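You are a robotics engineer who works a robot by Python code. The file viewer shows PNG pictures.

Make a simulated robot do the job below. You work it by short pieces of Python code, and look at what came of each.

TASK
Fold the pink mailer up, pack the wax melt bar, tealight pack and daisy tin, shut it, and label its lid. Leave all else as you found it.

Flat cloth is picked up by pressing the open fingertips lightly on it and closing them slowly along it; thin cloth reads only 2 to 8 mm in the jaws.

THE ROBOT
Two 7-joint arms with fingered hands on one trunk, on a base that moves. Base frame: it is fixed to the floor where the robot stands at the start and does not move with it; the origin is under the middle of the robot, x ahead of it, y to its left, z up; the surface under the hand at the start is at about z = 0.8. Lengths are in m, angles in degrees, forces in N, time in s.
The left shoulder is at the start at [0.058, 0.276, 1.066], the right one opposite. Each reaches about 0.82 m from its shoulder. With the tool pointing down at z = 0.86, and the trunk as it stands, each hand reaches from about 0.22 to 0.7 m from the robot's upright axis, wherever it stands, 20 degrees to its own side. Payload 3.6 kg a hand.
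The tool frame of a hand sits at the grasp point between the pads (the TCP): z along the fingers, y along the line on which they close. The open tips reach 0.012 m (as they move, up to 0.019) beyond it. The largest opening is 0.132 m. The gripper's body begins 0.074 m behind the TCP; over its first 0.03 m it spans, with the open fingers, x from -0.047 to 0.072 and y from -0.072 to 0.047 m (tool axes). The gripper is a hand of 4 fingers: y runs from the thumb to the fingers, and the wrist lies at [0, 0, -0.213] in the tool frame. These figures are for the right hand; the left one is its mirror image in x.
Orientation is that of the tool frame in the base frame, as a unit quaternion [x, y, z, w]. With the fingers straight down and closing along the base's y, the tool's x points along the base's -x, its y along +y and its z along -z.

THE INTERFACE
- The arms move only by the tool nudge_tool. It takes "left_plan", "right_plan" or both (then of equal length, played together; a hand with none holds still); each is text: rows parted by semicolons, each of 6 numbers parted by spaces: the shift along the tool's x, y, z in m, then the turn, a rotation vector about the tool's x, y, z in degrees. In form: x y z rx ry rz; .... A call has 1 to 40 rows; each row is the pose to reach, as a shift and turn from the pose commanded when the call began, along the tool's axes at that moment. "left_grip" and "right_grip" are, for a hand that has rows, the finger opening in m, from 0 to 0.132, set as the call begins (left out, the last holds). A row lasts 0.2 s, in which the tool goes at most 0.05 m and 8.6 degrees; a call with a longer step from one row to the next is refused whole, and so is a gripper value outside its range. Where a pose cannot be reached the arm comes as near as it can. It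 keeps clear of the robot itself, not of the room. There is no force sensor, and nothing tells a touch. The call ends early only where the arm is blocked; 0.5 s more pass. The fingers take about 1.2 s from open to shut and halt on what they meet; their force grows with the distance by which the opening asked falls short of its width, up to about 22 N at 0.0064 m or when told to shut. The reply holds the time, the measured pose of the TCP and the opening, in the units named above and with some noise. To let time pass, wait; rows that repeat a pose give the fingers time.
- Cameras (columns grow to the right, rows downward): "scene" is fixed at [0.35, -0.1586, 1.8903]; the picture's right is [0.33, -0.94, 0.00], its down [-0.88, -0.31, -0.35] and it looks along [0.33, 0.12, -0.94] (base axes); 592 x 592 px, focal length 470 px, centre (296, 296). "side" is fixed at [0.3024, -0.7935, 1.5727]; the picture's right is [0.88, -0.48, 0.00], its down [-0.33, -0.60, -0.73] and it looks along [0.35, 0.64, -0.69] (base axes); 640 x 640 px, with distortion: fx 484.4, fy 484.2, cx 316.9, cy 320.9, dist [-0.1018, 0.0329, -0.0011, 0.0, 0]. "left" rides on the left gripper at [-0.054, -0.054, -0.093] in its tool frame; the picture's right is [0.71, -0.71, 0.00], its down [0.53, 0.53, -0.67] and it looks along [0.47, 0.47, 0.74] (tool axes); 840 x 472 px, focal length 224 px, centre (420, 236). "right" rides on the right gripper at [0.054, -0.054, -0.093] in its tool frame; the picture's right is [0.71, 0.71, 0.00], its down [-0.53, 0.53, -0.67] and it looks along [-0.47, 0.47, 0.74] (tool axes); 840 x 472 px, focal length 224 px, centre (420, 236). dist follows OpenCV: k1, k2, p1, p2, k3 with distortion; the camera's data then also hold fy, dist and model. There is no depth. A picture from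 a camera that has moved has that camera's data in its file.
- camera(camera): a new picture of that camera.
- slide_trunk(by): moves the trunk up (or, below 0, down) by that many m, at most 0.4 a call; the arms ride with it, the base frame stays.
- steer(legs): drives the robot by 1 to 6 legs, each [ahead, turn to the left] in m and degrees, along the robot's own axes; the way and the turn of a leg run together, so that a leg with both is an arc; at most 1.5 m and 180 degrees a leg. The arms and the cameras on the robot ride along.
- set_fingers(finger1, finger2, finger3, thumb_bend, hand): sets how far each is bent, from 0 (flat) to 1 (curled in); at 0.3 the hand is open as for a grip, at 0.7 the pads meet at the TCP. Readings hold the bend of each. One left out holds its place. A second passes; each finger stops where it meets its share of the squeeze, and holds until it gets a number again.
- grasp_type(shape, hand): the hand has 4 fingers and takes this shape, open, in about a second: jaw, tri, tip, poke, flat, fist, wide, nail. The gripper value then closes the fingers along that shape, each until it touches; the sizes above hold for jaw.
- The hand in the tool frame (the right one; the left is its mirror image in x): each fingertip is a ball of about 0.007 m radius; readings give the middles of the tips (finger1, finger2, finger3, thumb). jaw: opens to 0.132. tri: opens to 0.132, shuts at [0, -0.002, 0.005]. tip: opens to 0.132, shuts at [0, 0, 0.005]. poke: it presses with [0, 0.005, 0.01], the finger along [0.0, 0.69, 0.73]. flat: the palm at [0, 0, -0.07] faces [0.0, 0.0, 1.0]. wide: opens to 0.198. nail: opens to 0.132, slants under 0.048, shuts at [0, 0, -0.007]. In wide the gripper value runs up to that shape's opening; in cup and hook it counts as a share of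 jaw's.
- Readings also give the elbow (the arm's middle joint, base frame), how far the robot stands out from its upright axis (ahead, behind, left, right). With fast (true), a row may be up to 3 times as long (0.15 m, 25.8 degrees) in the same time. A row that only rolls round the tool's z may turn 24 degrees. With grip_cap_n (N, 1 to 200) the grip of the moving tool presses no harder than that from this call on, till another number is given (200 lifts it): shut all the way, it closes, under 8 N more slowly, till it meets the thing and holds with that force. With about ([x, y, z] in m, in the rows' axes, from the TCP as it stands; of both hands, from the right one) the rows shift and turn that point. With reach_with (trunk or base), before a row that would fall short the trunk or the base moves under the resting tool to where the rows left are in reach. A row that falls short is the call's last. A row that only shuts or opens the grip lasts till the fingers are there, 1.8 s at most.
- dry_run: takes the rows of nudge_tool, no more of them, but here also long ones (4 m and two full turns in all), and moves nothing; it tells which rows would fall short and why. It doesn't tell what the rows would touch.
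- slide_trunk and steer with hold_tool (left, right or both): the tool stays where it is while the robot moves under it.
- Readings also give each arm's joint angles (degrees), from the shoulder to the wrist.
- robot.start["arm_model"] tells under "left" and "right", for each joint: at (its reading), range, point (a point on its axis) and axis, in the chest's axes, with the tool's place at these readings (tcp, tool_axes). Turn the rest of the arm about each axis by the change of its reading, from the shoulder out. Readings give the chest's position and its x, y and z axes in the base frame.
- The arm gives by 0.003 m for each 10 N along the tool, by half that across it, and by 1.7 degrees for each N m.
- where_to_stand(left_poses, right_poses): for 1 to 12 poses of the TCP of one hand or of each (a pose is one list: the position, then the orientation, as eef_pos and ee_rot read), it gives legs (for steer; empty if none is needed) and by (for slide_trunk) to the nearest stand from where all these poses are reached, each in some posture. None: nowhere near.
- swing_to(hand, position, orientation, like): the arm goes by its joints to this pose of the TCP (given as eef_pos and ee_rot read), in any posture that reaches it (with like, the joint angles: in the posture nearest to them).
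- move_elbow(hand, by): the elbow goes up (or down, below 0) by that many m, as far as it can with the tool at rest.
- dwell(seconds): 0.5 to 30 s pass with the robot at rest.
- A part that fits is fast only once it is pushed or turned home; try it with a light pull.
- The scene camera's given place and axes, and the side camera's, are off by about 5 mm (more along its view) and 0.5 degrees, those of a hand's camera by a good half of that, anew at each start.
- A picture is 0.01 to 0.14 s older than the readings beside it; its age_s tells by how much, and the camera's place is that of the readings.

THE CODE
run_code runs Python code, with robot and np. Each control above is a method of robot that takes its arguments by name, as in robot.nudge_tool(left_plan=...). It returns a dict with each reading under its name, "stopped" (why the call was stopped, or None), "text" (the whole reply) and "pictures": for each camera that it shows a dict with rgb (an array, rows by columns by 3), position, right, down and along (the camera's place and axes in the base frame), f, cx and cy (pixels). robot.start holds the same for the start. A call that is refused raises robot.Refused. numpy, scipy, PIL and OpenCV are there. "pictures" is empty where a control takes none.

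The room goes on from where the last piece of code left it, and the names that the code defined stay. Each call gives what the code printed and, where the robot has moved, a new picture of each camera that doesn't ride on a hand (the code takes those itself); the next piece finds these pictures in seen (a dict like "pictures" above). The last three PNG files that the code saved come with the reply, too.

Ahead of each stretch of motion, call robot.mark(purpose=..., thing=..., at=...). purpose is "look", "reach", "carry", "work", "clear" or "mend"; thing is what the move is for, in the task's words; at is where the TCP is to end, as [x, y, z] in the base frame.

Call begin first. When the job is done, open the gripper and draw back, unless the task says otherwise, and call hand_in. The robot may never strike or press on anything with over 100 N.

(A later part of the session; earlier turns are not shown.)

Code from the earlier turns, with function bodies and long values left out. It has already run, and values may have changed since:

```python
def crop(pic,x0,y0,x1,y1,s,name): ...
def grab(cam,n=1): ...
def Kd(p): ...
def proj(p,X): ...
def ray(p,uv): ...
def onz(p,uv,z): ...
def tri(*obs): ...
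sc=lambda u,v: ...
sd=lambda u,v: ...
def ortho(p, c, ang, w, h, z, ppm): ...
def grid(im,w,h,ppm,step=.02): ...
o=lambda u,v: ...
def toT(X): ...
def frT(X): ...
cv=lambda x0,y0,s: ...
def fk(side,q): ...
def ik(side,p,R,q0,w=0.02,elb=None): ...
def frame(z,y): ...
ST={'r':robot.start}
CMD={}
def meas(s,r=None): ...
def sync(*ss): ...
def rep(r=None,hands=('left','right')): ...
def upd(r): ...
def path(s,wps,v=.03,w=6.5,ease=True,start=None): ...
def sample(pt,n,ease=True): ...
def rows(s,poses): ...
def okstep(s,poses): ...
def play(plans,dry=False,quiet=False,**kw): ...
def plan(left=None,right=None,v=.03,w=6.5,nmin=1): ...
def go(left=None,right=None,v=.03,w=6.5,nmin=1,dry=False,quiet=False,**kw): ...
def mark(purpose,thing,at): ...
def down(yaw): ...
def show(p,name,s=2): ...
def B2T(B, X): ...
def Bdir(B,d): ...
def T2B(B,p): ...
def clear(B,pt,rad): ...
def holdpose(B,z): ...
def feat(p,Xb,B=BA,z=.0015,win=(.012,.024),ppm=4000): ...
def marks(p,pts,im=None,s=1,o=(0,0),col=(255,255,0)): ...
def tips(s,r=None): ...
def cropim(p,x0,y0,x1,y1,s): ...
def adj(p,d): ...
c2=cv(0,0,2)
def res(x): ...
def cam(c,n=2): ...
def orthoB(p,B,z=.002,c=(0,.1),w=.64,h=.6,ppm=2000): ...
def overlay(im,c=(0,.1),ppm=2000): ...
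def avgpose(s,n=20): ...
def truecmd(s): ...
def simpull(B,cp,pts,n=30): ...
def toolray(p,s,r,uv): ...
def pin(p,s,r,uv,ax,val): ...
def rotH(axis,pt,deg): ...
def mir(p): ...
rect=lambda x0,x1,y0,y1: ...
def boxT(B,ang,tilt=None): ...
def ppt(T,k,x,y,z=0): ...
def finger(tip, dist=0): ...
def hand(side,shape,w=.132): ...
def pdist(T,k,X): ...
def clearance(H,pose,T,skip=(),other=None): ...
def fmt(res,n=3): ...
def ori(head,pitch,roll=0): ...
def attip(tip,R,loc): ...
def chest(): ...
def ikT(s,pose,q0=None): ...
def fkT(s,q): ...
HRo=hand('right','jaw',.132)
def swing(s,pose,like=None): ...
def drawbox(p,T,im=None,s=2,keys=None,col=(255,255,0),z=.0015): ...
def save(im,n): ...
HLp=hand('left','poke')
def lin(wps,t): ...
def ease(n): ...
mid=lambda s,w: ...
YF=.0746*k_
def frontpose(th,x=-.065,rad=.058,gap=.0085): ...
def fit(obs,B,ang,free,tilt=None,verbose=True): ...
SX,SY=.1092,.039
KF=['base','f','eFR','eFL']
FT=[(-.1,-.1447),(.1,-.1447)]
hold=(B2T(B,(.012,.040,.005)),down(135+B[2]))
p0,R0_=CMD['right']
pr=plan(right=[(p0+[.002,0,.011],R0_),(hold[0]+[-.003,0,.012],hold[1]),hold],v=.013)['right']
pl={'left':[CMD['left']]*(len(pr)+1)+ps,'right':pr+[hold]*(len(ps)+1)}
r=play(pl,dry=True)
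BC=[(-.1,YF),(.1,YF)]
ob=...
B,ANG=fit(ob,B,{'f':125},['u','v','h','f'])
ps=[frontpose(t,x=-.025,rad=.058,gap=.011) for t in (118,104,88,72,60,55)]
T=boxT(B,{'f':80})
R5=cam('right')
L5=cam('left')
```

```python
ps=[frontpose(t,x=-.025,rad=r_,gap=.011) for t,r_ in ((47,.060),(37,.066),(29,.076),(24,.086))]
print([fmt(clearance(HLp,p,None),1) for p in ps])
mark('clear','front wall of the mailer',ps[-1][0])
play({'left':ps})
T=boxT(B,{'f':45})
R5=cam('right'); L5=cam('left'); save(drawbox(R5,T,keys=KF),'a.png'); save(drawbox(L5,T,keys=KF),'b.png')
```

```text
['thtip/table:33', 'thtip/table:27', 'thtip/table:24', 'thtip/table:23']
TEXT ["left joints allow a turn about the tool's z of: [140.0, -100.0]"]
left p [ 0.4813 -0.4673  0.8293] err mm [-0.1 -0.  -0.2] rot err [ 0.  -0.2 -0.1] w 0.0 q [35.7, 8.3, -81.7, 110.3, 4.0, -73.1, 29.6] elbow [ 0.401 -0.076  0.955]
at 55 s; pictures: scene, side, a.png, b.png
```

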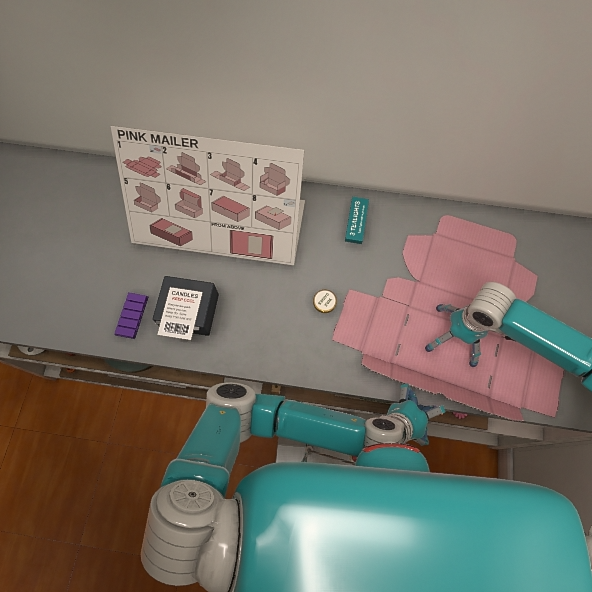

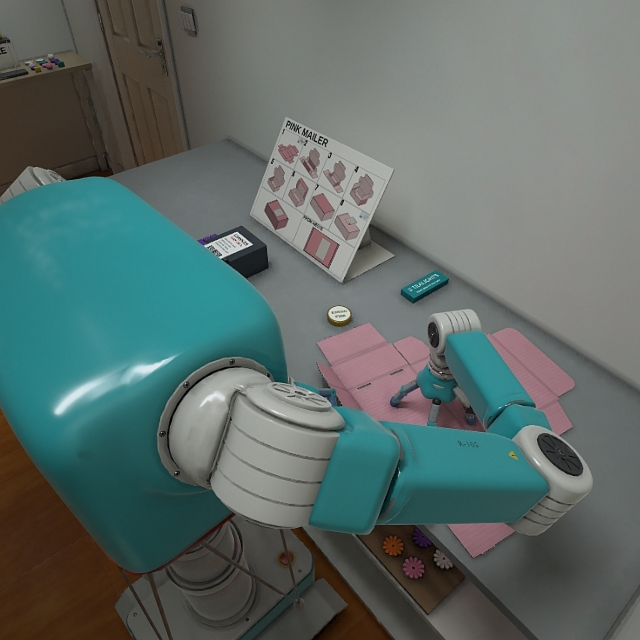

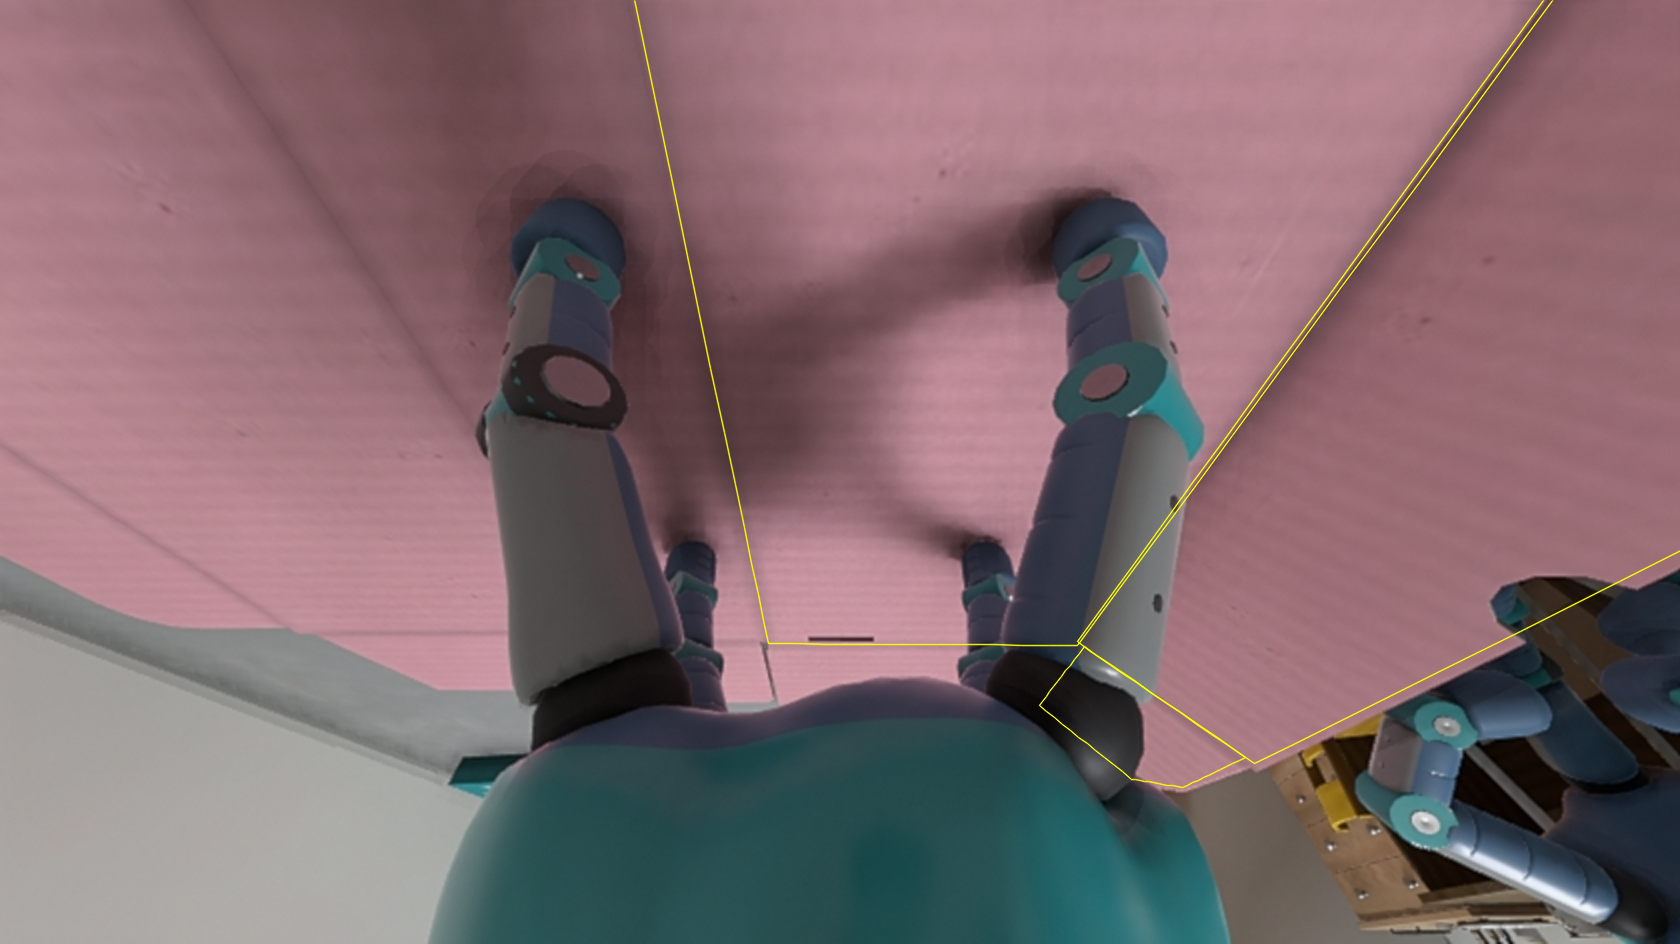

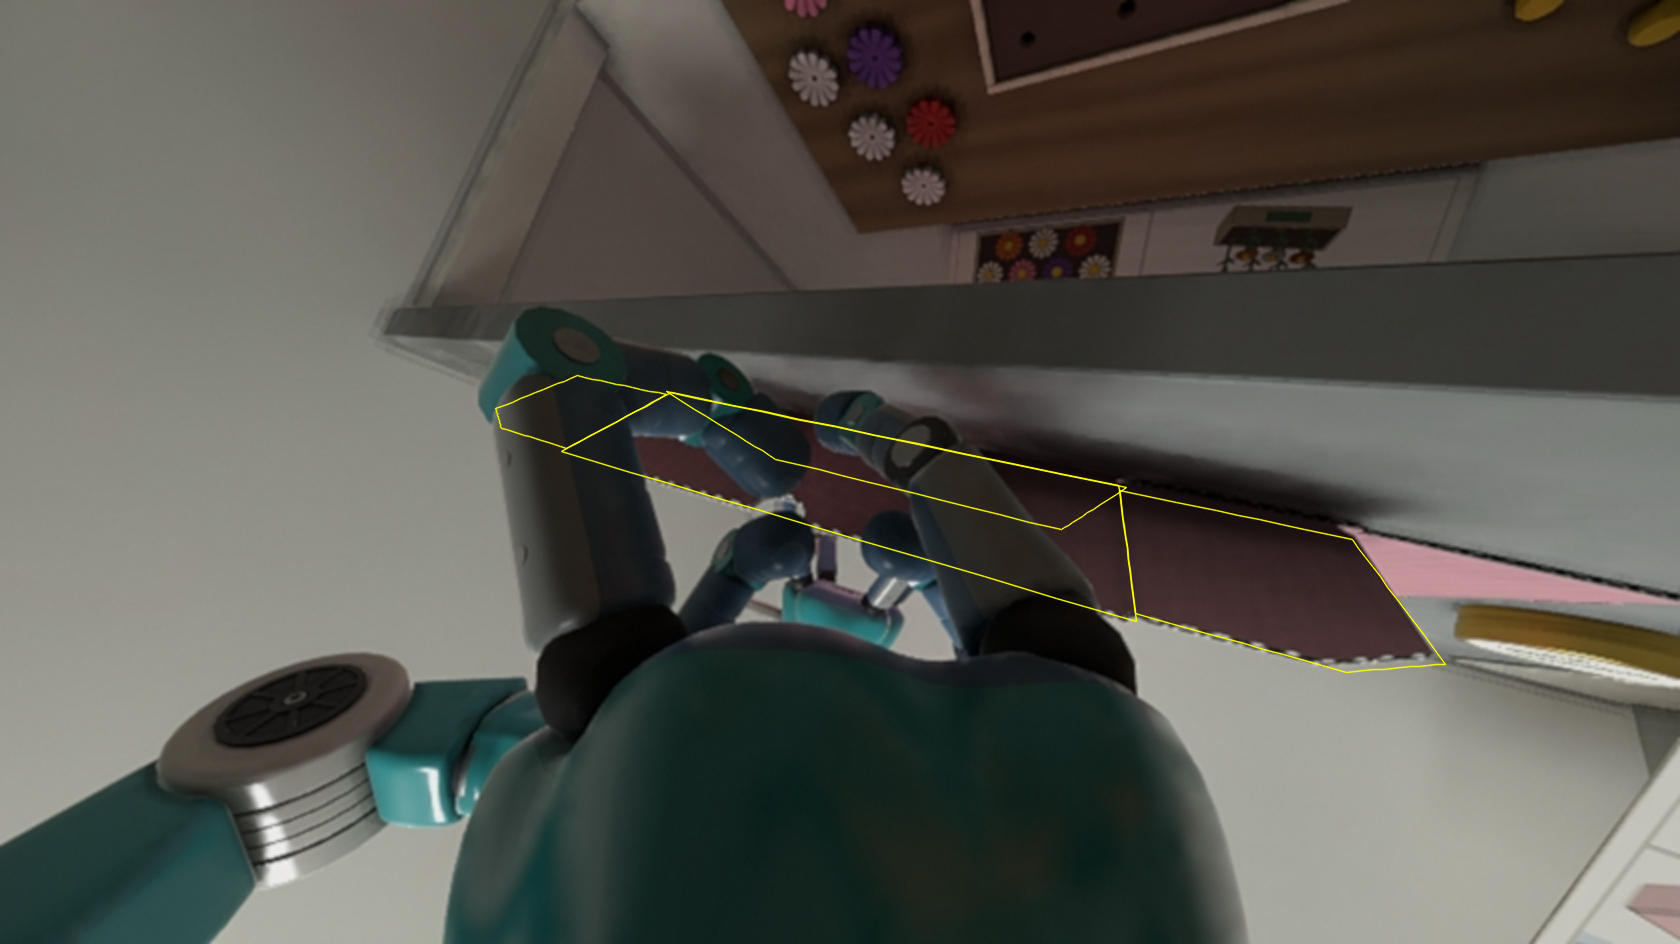

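```python
hold=(B2T(B,(.035,.062,.003)),down(135+B[2])); holdm=(hold[0]+[0,0,.011],hold[1])
for x in(-.03,-.05,-.07):
  print(x)
  for th in(45,90,130,150,165,172):
    T=boxT(B,{'f':th}); print('  ',th,fmt(clearance(HLp,frontpose(th,x=x,rad=.055),T,skip=[('thtip','f'),('thd','f')],other=(HRo,holdm)),4),'|',fmt(clearance(HRo,holdm,T,skip=[('','base'),('','table'),('','b')]),1))
```

```text
-0.03
   45 f3tip/f:2 thtip/table:29 f3p/eFL:39 thtip/base:48 | thtip/eBR:18
   90 f3m/f:1 f3p/eFL:36 thtip/base:49 thtip/table:51 | thtip/eBR:18
   130 f3m/f:8 f3m/eFL:40 thtip/base:41 thtip/table:44 | thtip/eBR:18
   150 thm/f:8 thtip/base:28 thtip/table:31 thtip/other:32 | f1m/f:17
   165 thm/f:5 thtip/base:16 thtip/table:19 thtip/other:24 | f1d/f:9
   172 thm/f:4 thtip/base:9 thtip/table:12 thtip/other:21 | f2tip/f:6
-0.05
   45 f3tip/f:2 f3m/eFL:26 thtip/table:29 thtip/base:48 | thtip/eBR:18
   90 f3m/f:1 f3m/eFL:22 thtip/base:49 thtip/table:51 | thtip/eBR:18
   130 f3m/f:8 f3m/eFL:27 thtip/base:41 thtip/table:44 | thtip/eBR:18
   150 thm/f:8 thtip/base:28 f3m/eFL:31 thtip/table:31 | f1m/f:17
   165 thm/f:5 thtip/base:16 thtip/table:19 thp/eFL:30 | f1d/f:9
   172 thm/f:4 thtip/base:9 thtip/table:12 f2m/other:28 | f2tip/f:6
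-0.07
   45 f3tip/f:2 f3d/eFL:12 thtip/table:29 thtip/base:48 | thtip/eBR:18
   90 f3m/f:1 f3m/eFL:8 thtip/base:49 thtip/table:51 | thtip/eBR:18
   130 f3m/f:8 f3m/eFL:14 thtip/base:41 thtip/table:44 | thtip/eBR:18
   150 thm/f:8 f3m/eFL:19 thtip/base:28 thtip/table:31 | f1m/f:17
   165 thm/f:5 thtip/base:16 thm/eFL:18 thtip/table:19 | f1d/f:9
   172 thm/f:4 thtip/base:9 thtip/table:12 thm/eFL:16 | f2tip/f:6
at 55 s; pictures: none, as the robot has not moved
```

```python
p0,R0_=CMD['right']
pr=plan(right=[(p0+[0,0,.012],R0_),(hold[0]+[-.003,.002,.015],hold[1]),hold],v=.013)['right']
ap=[frontpose(t,x=-.028,rad=r_) for t,r_ in ((28,.076),(34,.066),(40,.058))]
ps=[frontpose(t,x=-.03,rad=.055) for t in (50,66,84,102,119,134,146,154)]
pl={'left':[CMD['left']]*(len(pr)-3)+ap+ps,'right':pr+[hold]*len(ps)}
mark('work','front wall of the mailer',ps[-1][0])
play(pl)
e=meas('left')[0]-CMD['left'][0]; print(T2B(B,tips('left')[3]),ST['r']['left_fingertips'][3])
if np.linalg.norm(e)<.004:
    play({'left':[frontpose(t,x=-.03,rad=.055) for t in (161,167,170)]}); print(T2B(B,tips('left')[3]),ST['r']['left_fingertips'][3])
T=boxT(B,{'f':168})
R5=cam('right'); L5=cam('left'); save(drawbox(R5,T,keys=KF),'a.png'); save(drawbox(L5,T,keys=KF),'b.png')
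```

```text
TEXT ["left joints allow a turn about the tool's z of: [150.0, -60.0]", "right joints allow a turn about the tool's z of: [290.0, -110.0]"]
left p [ 0.6061 -0.4876  0.8407] err mm [-2.4  0.9  4.4] rot err [-0.3 -0.  -0.3] w 0.0 q [46.4, 5.4, -70.9, 90.4, 19.5, -60.0, 18.9] elbow [ 0.448 -0.102  0.995]
right p [ 0.6877 -0.5722  0.8131] err mm [ 2.   0.8 10.1] rot err [ 0.  -0.1 -0.1] w 0.1311 q [50.3, 43.6, -62.2, 89.0, 64.7, -81.4, -67.4] elbow [ 0.507 -0.793  1.08 ]
[-0.0268 -0.0301  0.0446] [-0.0001, 0.0075, 0.0011]
at 58 s; pictures: scene, side, a.png, b.png
```

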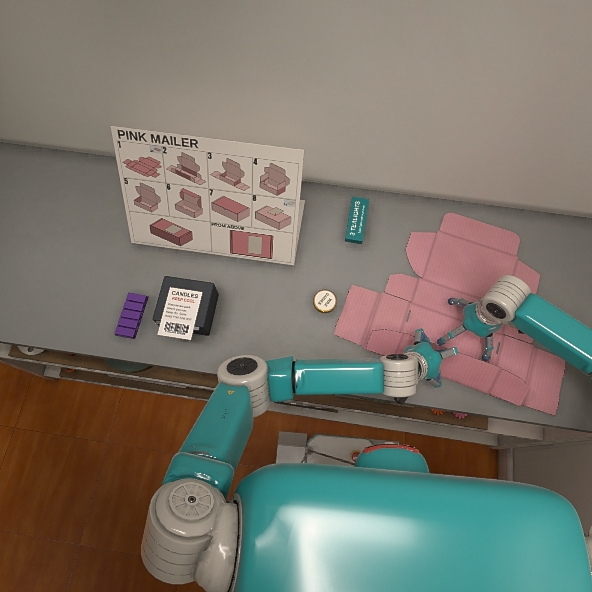

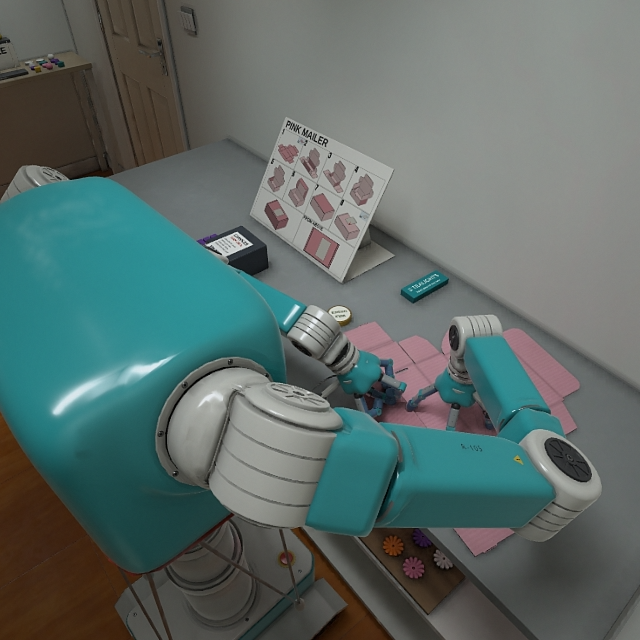

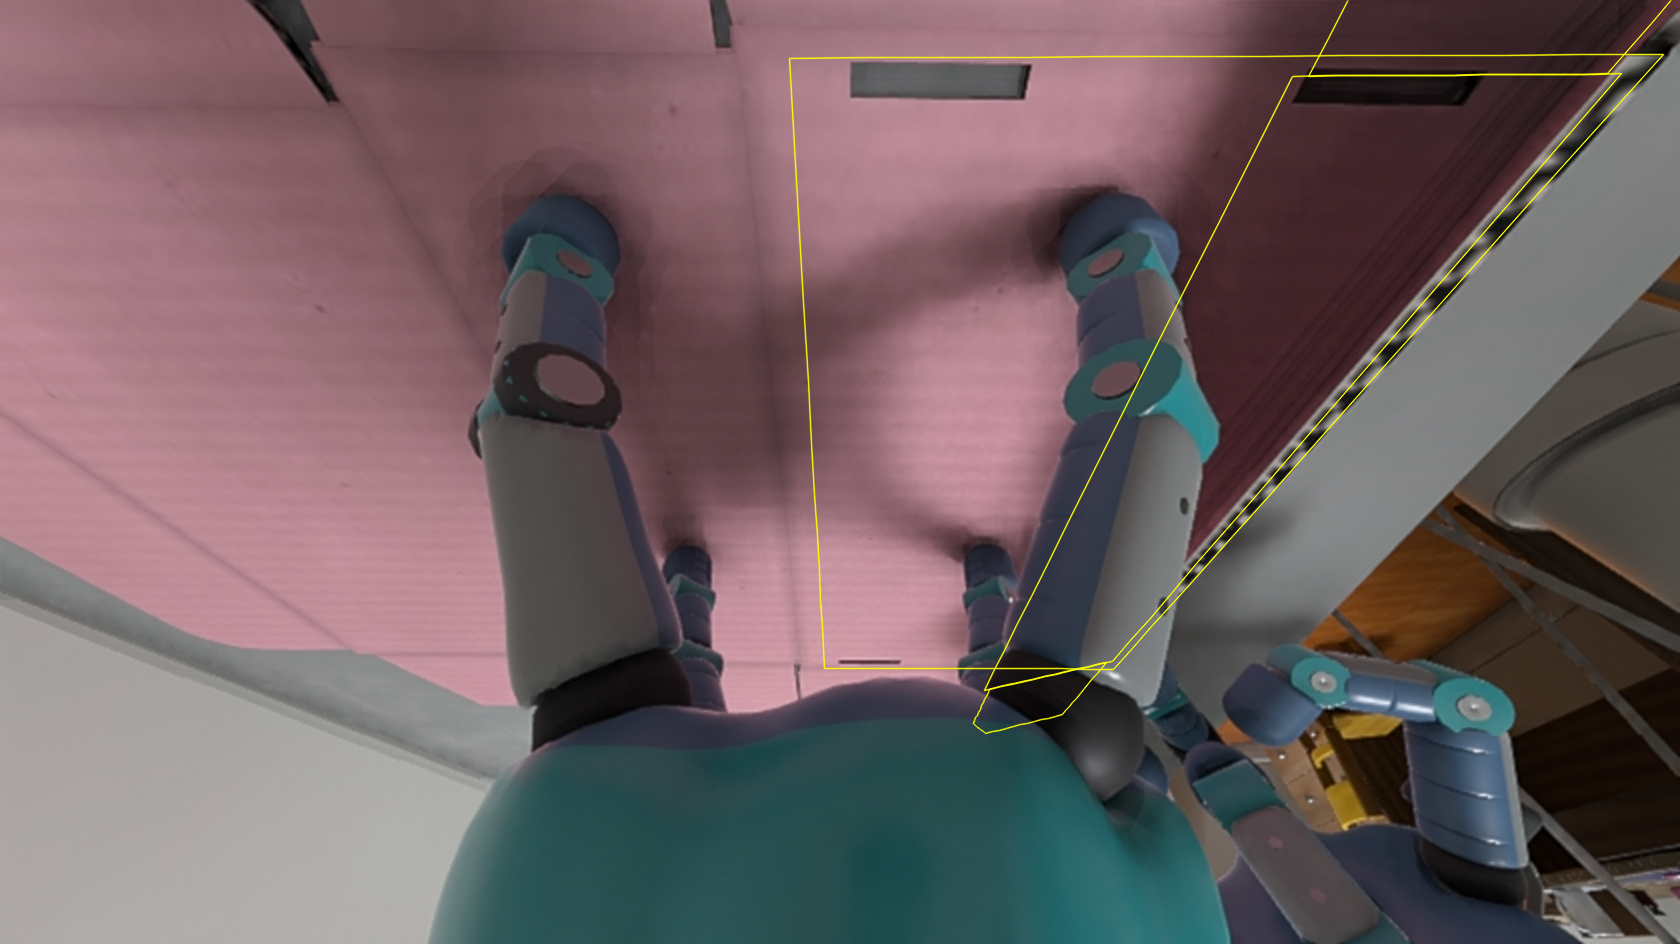

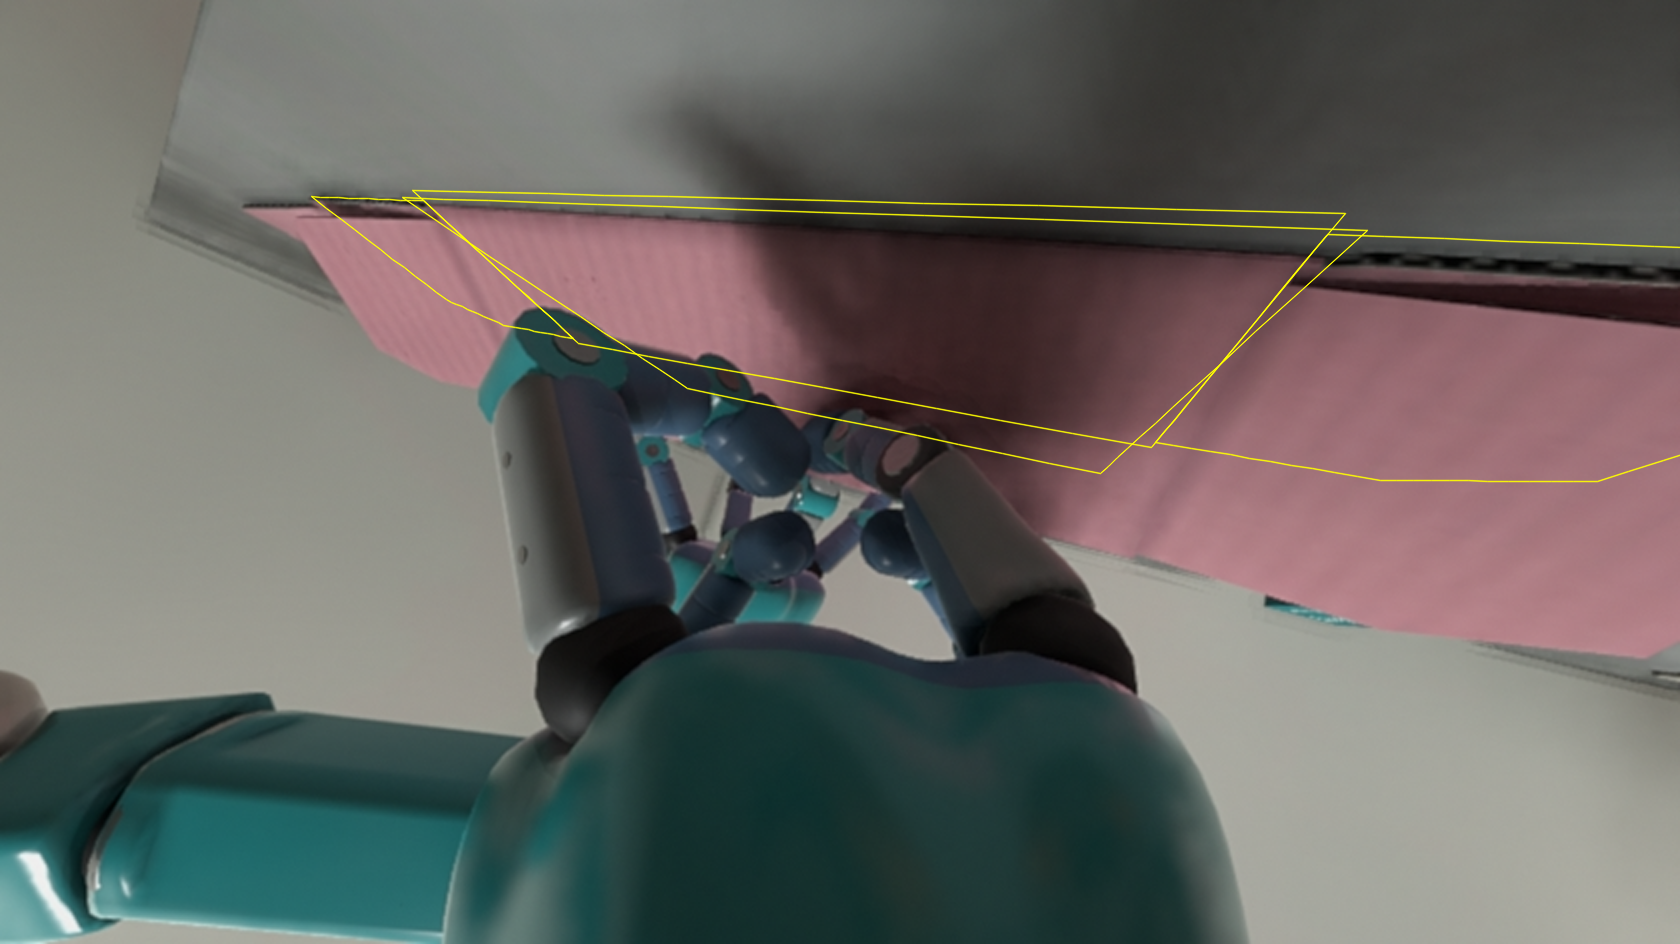

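```python
ob=[(R5,'base',(-SX,SY),c2(870,661)),(R5,'base',(SX,SY),c2(938,80)),(R5,'base',(SX,-SY),c2(1387,88)),(R5,'f',FT,c2(1640,68)),(R5,'f',FT,c2(1400,345)),(R5,'f',FT,c2(1210,553)),
    (L5,'f',(-.1125,-.1447),c2(1133,560)),(L5,'iR',(.2626,-.0674),c2(244,206)),(L5,'eFR',(.182,-.128),c2(378,350)),(L5,'eFL',(-.1586,-.1407),c2(1367,628))]
B,ANG=fit(ob,B,{'f':130},['u','v','h','f','eFL','eFR']); T=boxT(B,ANG)
save(drawbox(R5,T,keys=KF),'a.png'); save(drawbox(L5,T,keys=KF+['oL']),'b.png'); print(pdist(T,'f',tips('left'))-.007)
```

```text
{'u': np.float64(641.5), 'v': np.float64(-529.7), 'h': np.float64(-12.8), 'f': np.float64(138.2), 'eFL': np.float64(-6.4), 'eFR': np.float64(-8.8)} res [-0.2 -0.9  1.1  0.5 -0.4  0.3 -0.3  0.4  0.3 -1.   0.6 -0.7  1.5  0.5  0.5  0.9 -0. ]
[0.0321 0.03   0.0188 0.0014]
at 58 s; pictures: a.png, b.png
```

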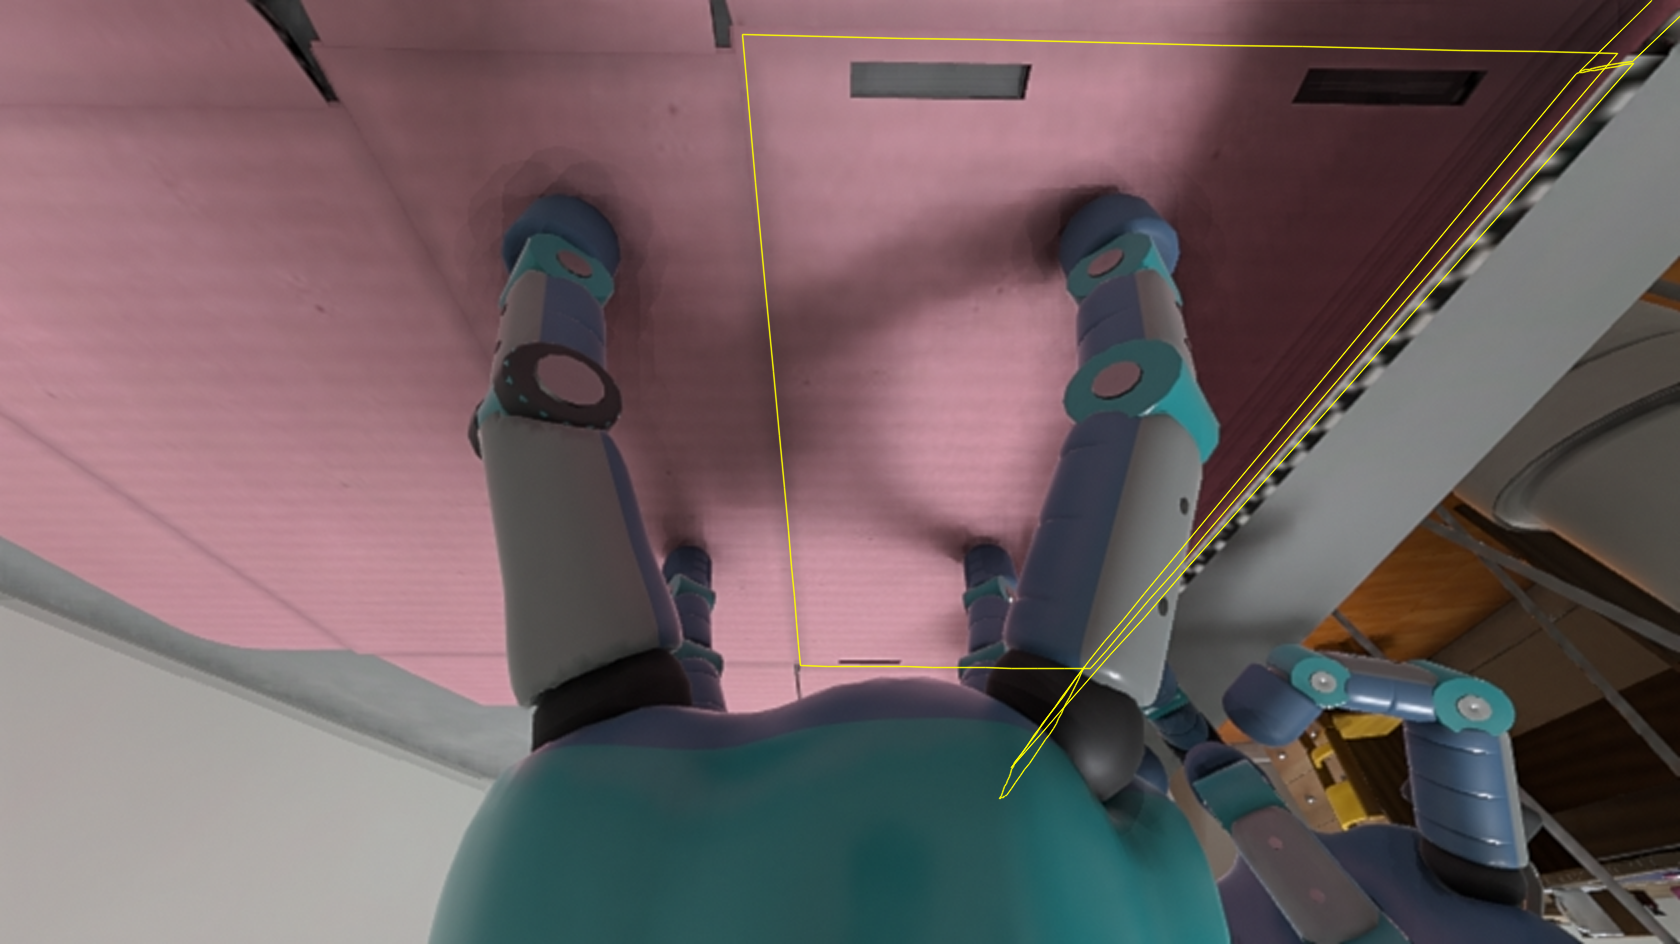

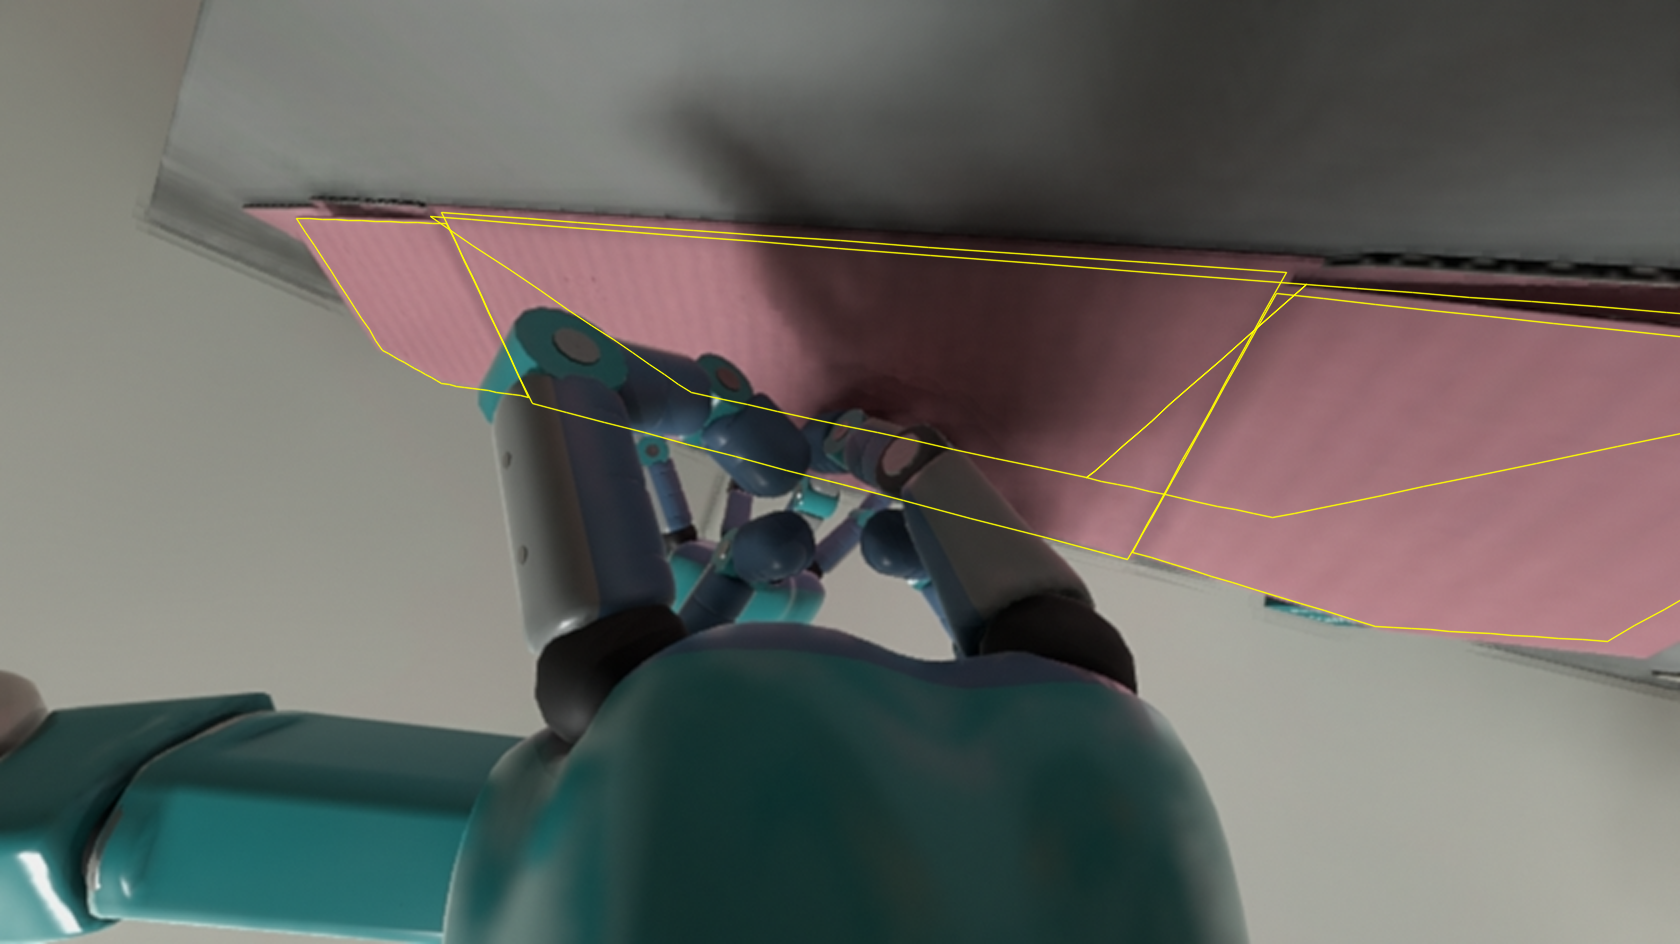

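```python
r=upd(robot.dwell(seconds=5)); rep(hands=('left',)); print(ST['r']['left_fingertips'][3])
ps=[frontpose(t,x=-.03,rad=r_,gap=g) for t,r_,g in ((132,.055,.010),(116,.057,.011),(98,.058,.011),(80,.058,.011),(64,.060,.011),(50,.064,.011),(40,.072,.011),(36,.078,.011))]
mark('clear','front wall of the mailer',ps[-1][0])
play({'left':ps})
T=boxT(B,{'f':50})
R5=cam('right'); L5=cam('left'); save(drawbox(R5,T,keys=KF),'a.png'); save(drawbox(L5,T,keys=KF),'b.png')
```

```text
left p [ 0.6057 -0.4909  0.8461] err mm [-2.8 -2.4  9.8] rot err [-0.7 -0.5 -0.5] w 0.0 q [46.7, 5.3, -70.6, 90.7, 19.4, -59.9, 18.9] elbow [ 0.45  -0.101  0.997]
[0.0, 0.0015, 0.0049]
TEXT ["left joints allow a turn about the tool's z of: [150.0, -90.0]"]
left p [ 0.5063 -0.465   0.8405] err mm [ 0.3  1.2 -1. ] rot err [ 0.   0.1 -0.1] w 0.0 q [38.0, 9.1, -78.4, 109.5, 8.0, -72.2, 27.4] elbow [ 0.413 -0.071  0.965]
at 65 s; pictures: scene, side, a.png, b.png
```

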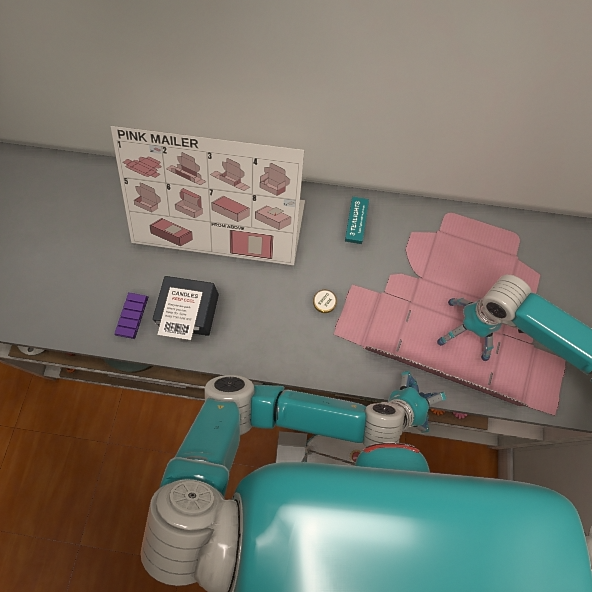

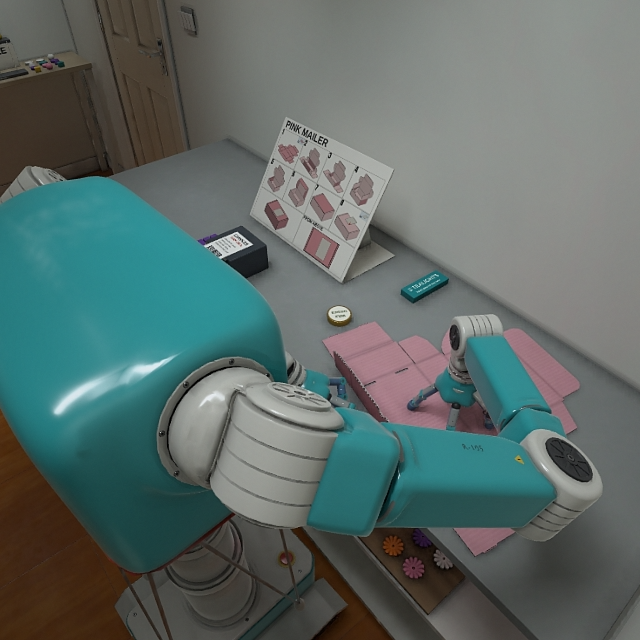

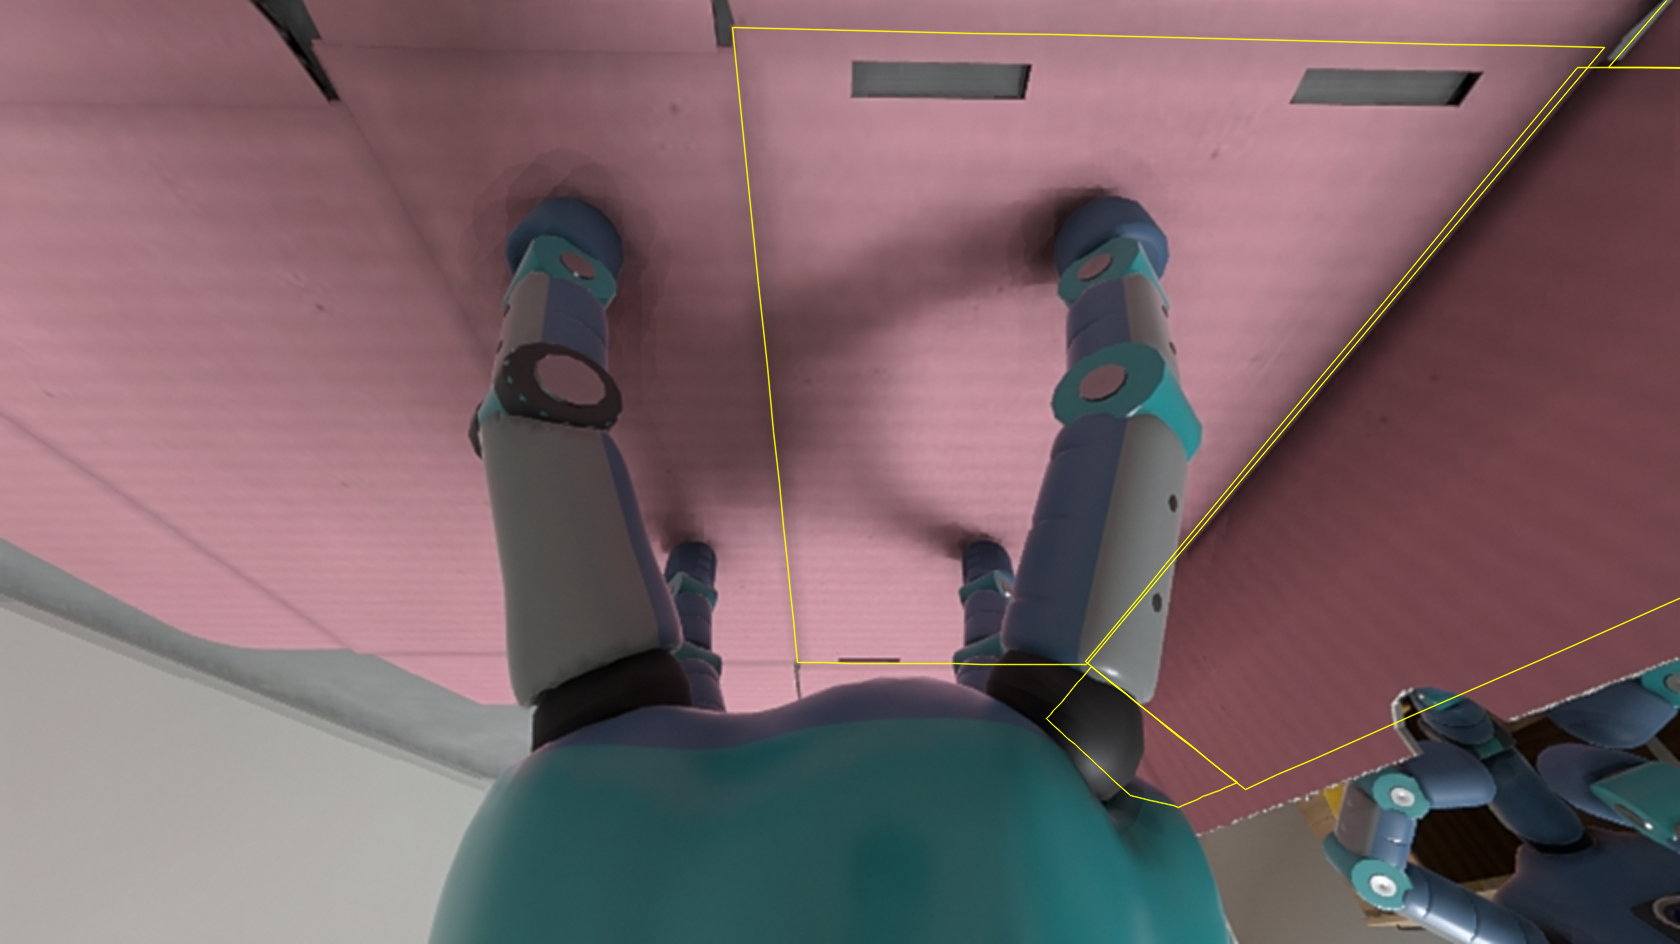

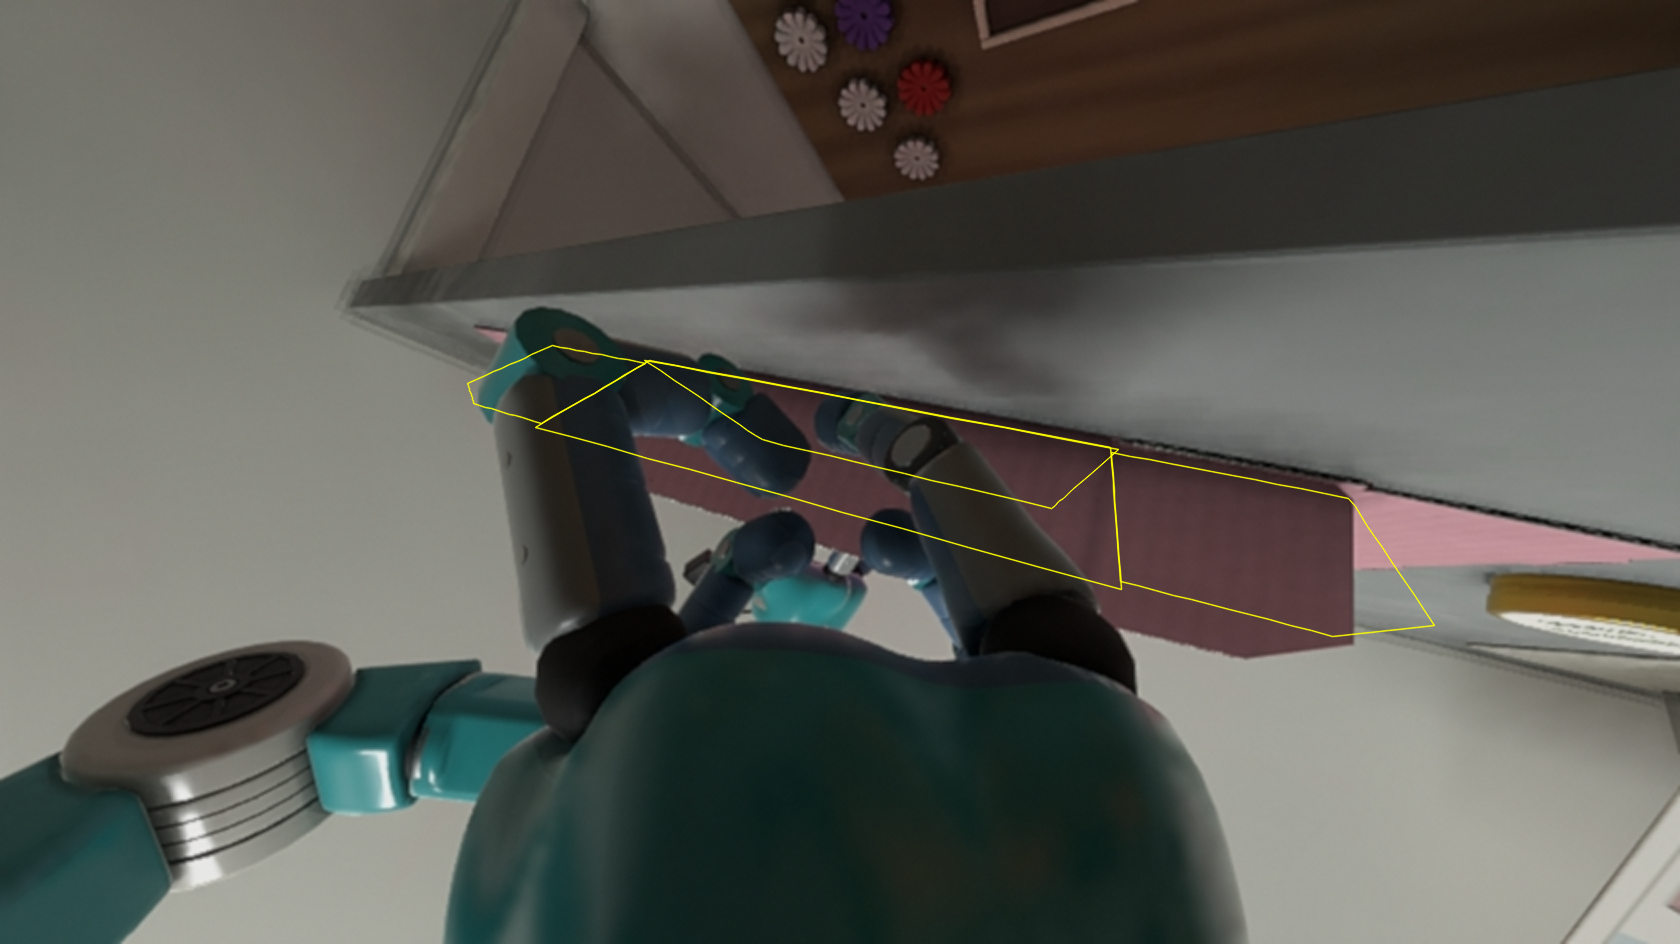

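```python
ob=[(R5,'base',(-SX,SY),c2(869,660)),(R5,'base',(SX,SY),c2(939,80)),(R5,'base',(SX,-SY),c2(1384,88)),(R5,'f',FT,c2(1600,689)),(R5,'f',FT,c2(1300,800)),(R5,'f',FT,c2(1210,830)),
    (L5,'f',FT,c2(700,508)),(L5,'eFL',(-.182,-.128),c2(1354,644)),(L5,'eFL',(-.1586,-.1407),c2(1245,658))]
B,ANG=fit(ob,B,{'f':88},['u','v','h','f','eFL']); T=boxT(B,ANG)
save(drawbox(R5,T,keys=KF),'a.png'); save(drawbox(L5,T,keys=KF+['oL']),'b.png'); rep()
```

```text
{'u': np.float64(640.0), 'v': np.float64(-529.7), 'h': np.float64(-12.6), 'f': np.float64(75.7), 'eFL': np.float64(0.2)} res [ 0.3 -2.   0.5 -0.4 -0.8 -0.9  1.3  1.5  0.8  0.6  0.5  2.2  2.2  2.1]
left p [ 0.5063 -0.465   0.8405] err mm [ 0.3  1.2 -1. ] rot err [ 0.   0.1 -0.1] w 0.0 q [38.0, 9.1, -78.4, 109.5, 8.0, -72.2, 27.4] elbow [ 0.413 -0.071  0.965]
right p [ 0.6883 -0.5733  0.8128] err mm [ 2.6 -0.3  9.8] rot err [ 0.1 -0.1 -0. ] w 0.1315 q [50.3, 43.6, -62.2, 89.1, 64.9, -81.5, -67.4] elbow [ 0.508 -0.795  1.082]
at 65 s; pictures: a.png, b.png
```

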